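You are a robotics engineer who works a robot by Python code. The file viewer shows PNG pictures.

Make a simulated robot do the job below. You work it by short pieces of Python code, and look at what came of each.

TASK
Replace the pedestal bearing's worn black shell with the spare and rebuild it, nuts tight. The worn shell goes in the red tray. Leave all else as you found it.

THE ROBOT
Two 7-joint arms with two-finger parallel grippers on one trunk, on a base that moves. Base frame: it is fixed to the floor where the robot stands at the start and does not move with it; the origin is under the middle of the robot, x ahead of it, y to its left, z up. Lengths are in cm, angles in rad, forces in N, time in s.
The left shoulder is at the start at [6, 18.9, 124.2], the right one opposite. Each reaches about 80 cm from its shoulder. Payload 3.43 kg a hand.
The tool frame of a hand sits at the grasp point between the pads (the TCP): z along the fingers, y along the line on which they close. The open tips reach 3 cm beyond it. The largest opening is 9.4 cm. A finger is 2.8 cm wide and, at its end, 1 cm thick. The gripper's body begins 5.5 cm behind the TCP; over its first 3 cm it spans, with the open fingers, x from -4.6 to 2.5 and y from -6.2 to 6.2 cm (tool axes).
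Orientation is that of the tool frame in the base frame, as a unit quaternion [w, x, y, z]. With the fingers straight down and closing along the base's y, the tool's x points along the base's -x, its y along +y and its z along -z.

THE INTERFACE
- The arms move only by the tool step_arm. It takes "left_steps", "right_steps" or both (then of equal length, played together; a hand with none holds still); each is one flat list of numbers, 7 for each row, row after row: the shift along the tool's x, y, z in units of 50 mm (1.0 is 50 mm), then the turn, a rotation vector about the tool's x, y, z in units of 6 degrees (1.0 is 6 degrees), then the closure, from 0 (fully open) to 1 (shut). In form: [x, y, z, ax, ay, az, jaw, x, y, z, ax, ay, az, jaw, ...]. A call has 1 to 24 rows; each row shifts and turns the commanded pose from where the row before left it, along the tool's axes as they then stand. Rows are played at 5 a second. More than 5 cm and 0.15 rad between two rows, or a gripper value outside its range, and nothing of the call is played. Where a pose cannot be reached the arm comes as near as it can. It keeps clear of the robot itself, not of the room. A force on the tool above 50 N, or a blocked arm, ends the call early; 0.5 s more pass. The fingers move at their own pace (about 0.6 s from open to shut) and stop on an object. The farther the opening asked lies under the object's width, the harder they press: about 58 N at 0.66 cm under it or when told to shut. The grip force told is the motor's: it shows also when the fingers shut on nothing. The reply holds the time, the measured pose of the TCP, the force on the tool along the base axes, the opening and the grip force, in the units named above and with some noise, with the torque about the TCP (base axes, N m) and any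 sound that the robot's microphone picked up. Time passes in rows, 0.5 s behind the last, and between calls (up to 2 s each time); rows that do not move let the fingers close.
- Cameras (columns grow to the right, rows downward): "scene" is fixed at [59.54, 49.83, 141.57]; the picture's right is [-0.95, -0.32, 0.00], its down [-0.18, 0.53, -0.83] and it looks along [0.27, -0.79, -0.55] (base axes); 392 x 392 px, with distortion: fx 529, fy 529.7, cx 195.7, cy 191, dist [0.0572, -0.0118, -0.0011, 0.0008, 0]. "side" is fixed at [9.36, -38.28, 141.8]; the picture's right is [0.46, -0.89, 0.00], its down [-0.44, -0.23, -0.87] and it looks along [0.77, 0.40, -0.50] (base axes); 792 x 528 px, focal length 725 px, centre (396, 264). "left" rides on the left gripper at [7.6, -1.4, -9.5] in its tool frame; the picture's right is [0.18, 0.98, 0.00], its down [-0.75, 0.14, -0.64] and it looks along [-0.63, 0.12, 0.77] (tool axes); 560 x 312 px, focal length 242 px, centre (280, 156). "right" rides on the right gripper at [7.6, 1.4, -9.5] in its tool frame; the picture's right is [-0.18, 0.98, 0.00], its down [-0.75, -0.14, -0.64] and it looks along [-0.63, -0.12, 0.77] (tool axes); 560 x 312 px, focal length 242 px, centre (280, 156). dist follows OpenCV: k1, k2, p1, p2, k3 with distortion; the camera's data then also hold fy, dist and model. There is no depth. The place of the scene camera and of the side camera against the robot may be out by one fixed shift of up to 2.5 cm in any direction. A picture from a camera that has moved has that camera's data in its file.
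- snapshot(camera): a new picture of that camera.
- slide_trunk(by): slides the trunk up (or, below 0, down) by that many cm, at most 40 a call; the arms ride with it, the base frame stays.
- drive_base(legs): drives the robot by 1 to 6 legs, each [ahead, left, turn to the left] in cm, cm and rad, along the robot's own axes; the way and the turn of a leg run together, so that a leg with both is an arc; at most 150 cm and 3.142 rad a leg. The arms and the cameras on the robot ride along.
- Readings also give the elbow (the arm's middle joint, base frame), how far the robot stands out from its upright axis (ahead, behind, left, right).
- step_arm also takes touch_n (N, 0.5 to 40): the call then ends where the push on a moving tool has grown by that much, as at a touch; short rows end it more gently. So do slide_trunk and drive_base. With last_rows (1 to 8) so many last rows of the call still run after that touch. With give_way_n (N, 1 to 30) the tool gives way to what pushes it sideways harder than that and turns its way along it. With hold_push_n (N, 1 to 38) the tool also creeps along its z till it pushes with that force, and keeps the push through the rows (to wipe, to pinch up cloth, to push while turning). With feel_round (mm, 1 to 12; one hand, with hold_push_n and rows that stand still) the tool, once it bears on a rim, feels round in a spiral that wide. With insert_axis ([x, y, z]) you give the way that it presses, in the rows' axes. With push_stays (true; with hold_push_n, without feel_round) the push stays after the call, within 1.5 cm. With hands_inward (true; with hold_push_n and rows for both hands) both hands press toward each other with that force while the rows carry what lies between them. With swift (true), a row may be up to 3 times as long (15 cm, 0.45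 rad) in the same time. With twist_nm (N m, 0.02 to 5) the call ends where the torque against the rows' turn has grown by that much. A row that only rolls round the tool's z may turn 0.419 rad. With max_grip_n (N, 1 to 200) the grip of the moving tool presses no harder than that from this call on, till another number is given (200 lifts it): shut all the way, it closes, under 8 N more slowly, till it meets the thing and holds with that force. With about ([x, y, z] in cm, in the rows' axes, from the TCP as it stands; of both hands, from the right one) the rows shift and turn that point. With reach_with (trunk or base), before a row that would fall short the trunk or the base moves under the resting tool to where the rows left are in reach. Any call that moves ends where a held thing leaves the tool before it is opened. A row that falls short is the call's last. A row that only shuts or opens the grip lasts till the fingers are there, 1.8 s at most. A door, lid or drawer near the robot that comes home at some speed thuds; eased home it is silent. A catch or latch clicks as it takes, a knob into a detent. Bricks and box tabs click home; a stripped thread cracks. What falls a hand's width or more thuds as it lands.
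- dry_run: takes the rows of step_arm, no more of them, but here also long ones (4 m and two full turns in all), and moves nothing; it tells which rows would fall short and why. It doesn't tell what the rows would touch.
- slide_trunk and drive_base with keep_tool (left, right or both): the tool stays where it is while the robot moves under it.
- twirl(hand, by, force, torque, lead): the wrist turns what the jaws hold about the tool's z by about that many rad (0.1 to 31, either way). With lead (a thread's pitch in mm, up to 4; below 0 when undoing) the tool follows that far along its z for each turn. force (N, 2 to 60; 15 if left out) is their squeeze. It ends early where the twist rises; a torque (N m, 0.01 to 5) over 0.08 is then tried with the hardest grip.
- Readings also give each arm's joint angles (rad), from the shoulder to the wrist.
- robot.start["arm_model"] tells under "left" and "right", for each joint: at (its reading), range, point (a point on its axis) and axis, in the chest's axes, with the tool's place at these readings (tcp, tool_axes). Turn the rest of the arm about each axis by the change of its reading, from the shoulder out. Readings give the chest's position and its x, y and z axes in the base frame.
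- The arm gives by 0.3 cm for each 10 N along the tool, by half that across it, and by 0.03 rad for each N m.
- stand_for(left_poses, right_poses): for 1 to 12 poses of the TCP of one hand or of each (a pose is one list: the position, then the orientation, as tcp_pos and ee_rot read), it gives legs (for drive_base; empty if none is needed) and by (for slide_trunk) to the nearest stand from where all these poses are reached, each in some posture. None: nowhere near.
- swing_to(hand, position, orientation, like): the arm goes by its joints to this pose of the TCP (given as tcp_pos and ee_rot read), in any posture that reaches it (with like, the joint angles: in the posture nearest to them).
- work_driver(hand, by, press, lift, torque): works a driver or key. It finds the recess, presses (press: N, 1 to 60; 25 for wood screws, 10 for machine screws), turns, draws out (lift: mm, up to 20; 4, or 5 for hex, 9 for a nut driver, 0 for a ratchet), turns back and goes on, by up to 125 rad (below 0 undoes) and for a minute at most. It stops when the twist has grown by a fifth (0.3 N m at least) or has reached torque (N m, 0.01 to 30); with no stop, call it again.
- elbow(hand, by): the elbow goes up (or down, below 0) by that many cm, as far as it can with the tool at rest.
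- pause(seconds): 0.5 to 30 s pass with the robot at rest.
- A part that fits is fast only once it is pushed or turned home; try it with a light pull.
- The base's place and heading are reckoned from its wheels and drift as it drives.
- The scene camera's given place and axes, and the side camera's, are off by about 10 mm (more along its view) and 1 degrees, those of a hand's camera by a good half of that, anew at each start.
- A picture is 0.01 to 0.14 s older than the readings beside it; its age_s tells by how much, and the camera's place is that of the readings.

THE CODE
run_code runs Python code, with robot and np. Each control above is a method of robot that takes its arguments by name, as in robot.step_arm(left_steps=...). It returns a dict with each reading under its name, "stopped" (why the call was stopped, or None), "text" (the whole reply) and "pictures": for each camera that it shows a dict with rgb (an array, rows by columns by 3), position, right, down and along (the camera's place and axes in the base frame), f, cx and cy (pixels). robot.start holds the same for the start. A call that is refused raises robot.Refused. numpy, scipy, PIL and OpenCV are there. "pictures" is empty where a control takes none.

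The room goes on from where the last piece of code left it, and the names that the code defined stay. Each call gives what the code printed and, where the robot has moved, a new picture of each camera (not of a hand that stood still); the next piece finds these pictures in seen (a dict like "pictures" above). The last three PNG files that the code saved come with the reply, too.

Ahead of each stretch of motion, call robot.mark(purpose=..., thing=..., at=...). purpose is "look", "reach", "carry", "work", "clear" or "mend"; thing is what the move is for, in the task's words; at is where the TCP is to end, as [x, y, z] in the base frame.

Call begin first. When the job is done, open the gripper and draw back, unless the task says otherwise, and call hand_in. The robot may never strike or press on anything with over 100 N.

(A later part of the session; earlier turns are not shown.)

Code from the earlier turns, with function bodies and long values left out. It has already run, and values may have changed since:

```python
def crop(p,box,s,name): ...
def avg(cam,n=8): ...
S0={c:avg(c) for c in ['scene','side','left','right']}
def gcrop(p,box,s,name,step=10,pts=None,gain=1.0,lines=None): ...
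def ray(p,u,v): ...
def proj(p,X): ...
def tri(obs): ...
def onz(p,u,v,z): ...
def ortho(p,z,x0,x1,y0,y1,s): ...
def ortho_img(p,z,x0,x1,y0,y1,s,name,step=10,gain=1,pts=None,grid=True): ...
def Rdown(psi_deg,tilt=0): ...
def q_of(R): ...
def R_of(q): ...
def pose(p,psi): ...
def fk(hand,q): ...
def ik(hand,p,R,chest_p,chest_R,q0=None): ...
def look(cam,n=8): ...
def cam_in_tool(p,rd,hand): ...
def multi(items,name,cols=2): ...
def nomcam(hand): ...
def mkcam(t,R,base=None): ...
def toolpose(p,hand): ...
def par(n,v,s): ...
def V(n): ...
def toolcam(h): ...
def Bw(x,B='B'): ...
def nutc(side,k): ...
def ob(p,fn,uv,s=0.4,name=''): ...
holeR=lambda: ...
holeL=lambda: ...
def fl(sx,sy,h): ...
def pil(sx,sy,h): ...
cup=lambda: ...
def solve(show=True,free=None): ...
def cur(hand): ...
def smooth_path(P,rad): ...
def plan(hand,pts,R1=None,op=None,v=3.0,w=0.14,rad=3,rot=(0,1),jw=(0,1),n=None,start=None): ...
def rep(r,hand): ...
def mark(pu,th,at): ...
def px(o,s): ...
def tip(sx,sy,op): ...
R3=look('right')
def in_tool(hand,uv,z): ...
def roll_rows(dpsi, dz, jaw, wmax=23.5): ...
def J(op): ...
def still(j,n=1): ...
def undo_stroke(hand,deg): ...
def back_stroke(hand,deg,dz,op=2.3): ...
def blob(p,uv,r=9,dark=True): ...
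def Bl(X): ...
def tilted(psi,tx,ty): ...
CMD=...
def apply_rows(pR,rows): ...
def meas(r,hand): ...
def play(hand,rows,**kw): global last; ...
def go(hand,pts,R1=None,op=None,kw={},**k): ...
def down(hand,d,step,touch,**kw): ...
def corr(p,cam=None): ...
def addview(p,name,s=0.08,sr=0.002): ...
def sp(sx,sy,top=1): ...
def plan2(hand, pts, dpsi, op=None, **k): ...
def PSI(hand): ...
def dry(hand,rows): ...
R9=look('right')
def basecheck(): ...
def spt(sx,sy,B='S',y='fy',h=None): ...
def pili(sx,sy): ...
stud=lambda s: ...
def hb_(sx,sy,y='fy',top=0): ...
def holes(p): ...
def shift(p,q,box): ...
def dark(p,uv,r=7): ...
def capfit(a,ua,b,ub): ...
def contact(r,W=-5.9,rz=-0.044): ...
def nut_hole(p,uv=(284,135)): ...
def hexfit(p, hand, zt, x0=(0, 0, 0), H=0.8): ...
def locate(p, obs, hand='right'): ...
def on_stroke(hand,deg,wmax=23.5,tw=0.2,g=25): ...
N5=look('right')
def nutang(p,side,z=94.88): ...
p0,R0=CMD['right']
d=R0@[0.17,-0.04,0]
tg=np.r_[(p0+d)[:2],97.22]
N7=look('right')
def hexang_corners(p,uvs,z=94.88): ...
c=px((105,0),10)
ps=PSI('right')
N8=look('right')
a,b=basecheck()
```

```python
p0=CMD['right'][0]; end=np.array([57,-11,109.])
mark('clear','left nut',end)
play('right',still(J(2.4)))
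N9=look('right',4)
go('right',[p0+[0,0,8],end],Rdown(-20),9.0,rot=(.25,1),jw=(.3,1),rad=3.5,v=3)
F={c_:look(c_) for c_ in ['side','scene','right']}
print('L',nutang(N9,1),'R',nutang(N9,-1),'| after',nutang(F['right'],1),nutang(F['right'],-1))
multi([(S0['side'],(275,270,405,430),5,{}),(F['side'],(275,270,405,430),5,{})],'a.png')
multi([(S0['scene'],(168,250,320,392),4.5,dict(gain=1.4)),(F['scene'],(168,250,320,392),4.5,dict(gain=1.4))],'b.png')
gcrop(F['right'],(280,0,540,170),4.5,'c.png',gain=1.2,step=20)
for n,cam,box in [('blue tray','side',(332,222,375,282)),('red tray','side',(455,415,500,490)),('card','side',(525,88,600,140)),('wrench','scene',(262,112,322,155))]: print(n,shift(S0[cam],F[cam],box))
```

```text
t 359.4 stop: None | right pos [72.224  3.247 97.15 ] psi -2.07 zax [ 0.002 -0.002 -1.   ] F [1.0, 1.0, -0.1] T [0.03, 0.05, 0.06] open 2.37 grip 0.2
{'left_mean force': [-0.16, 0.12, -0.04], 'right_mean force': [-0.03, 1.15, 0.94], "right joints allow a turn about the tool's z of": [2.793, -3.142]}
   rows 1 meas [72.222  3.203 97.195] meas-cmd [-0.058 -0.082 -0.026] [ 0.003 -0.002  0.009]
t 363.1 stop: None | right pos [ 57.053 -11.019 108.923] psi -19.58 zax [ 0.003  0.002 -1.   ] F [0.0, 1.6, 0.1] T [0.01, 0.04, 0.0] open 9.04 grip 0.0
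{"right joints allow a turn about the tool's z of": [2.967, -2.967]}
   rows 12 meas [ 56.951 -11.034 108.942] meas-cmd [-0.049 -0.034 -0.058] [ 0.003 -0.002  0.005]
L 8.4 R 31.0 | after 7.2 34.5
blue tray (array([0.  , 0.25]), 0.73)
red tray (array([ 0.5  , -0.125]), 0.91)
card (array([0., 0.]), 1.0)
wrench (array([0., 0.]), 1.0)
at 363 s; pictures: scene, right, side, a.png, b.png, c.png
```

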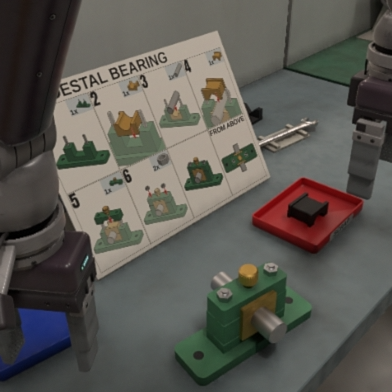

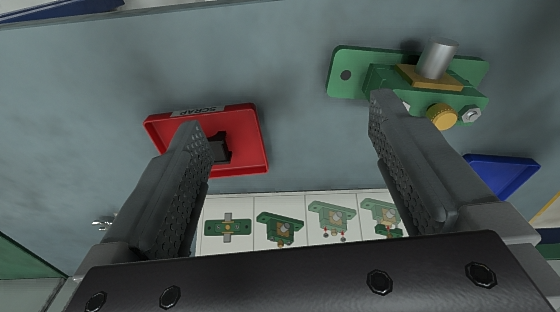

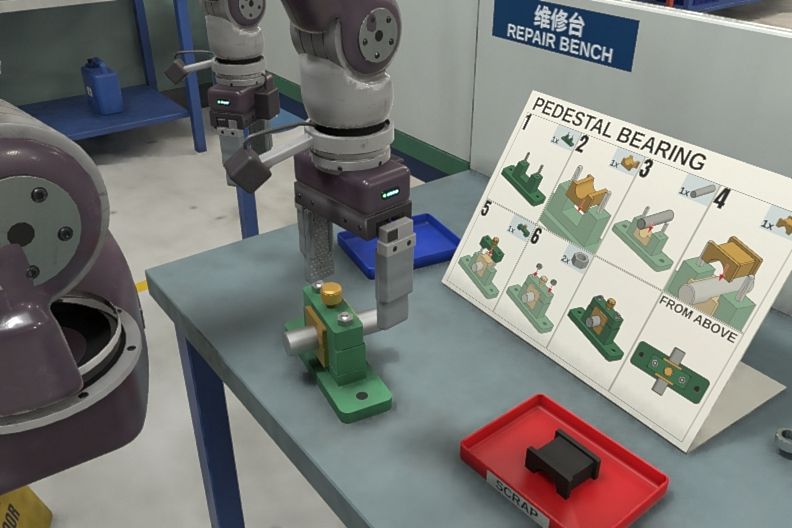

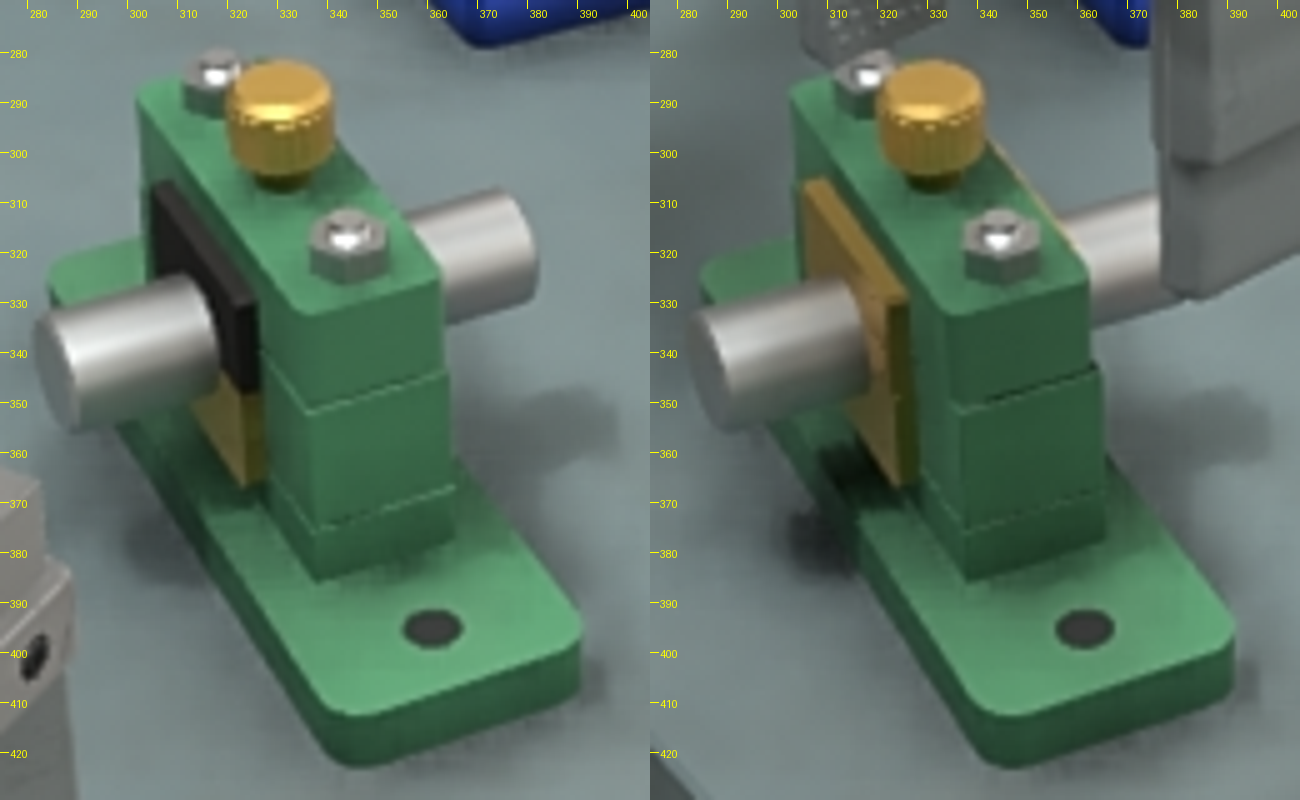

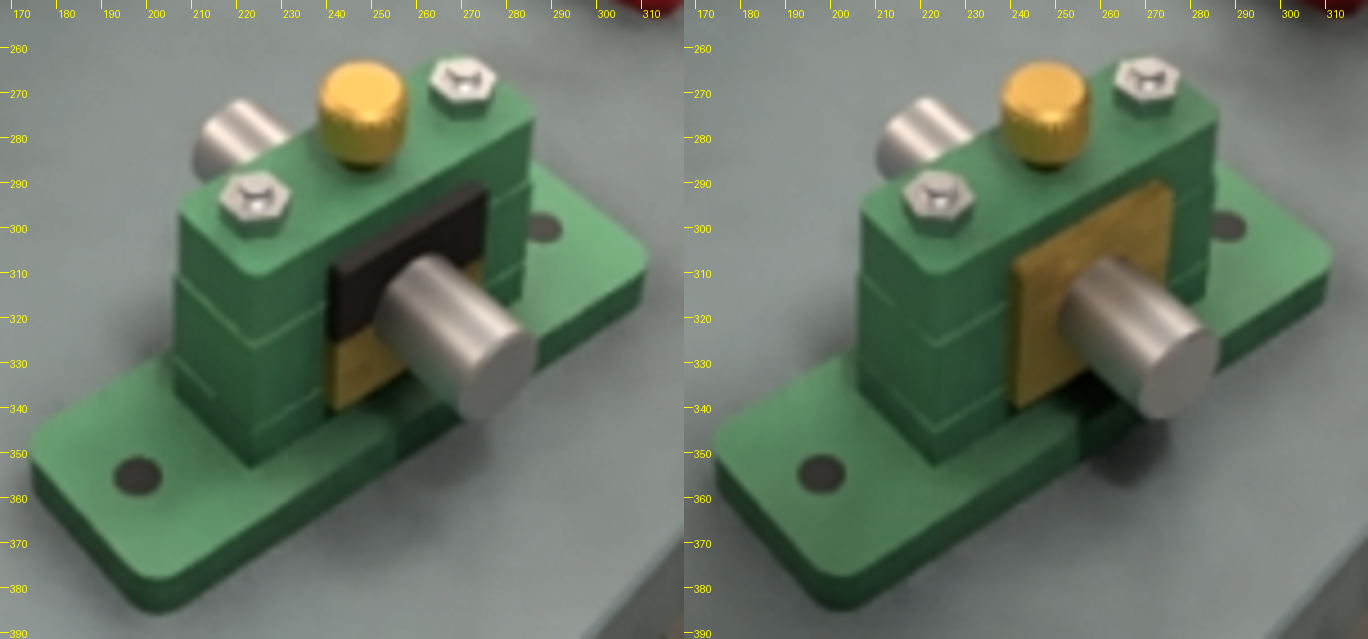

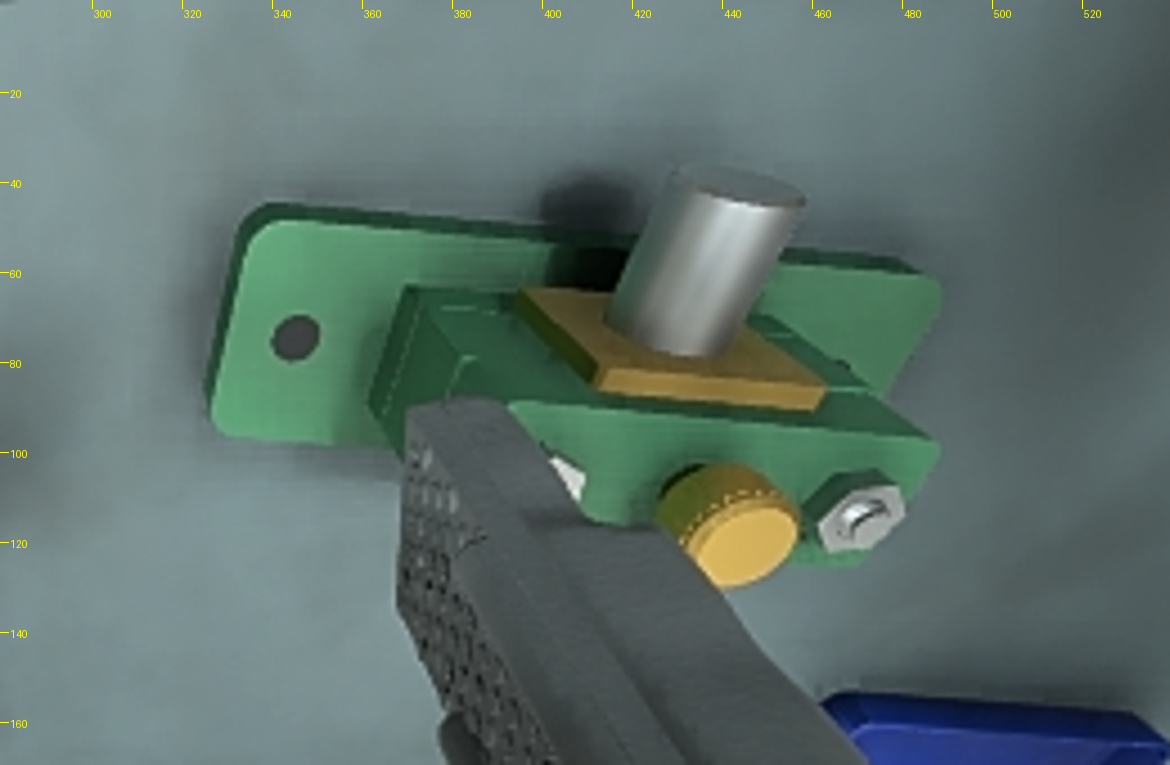

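Request:
hand_in()

```text
Handed in.
```

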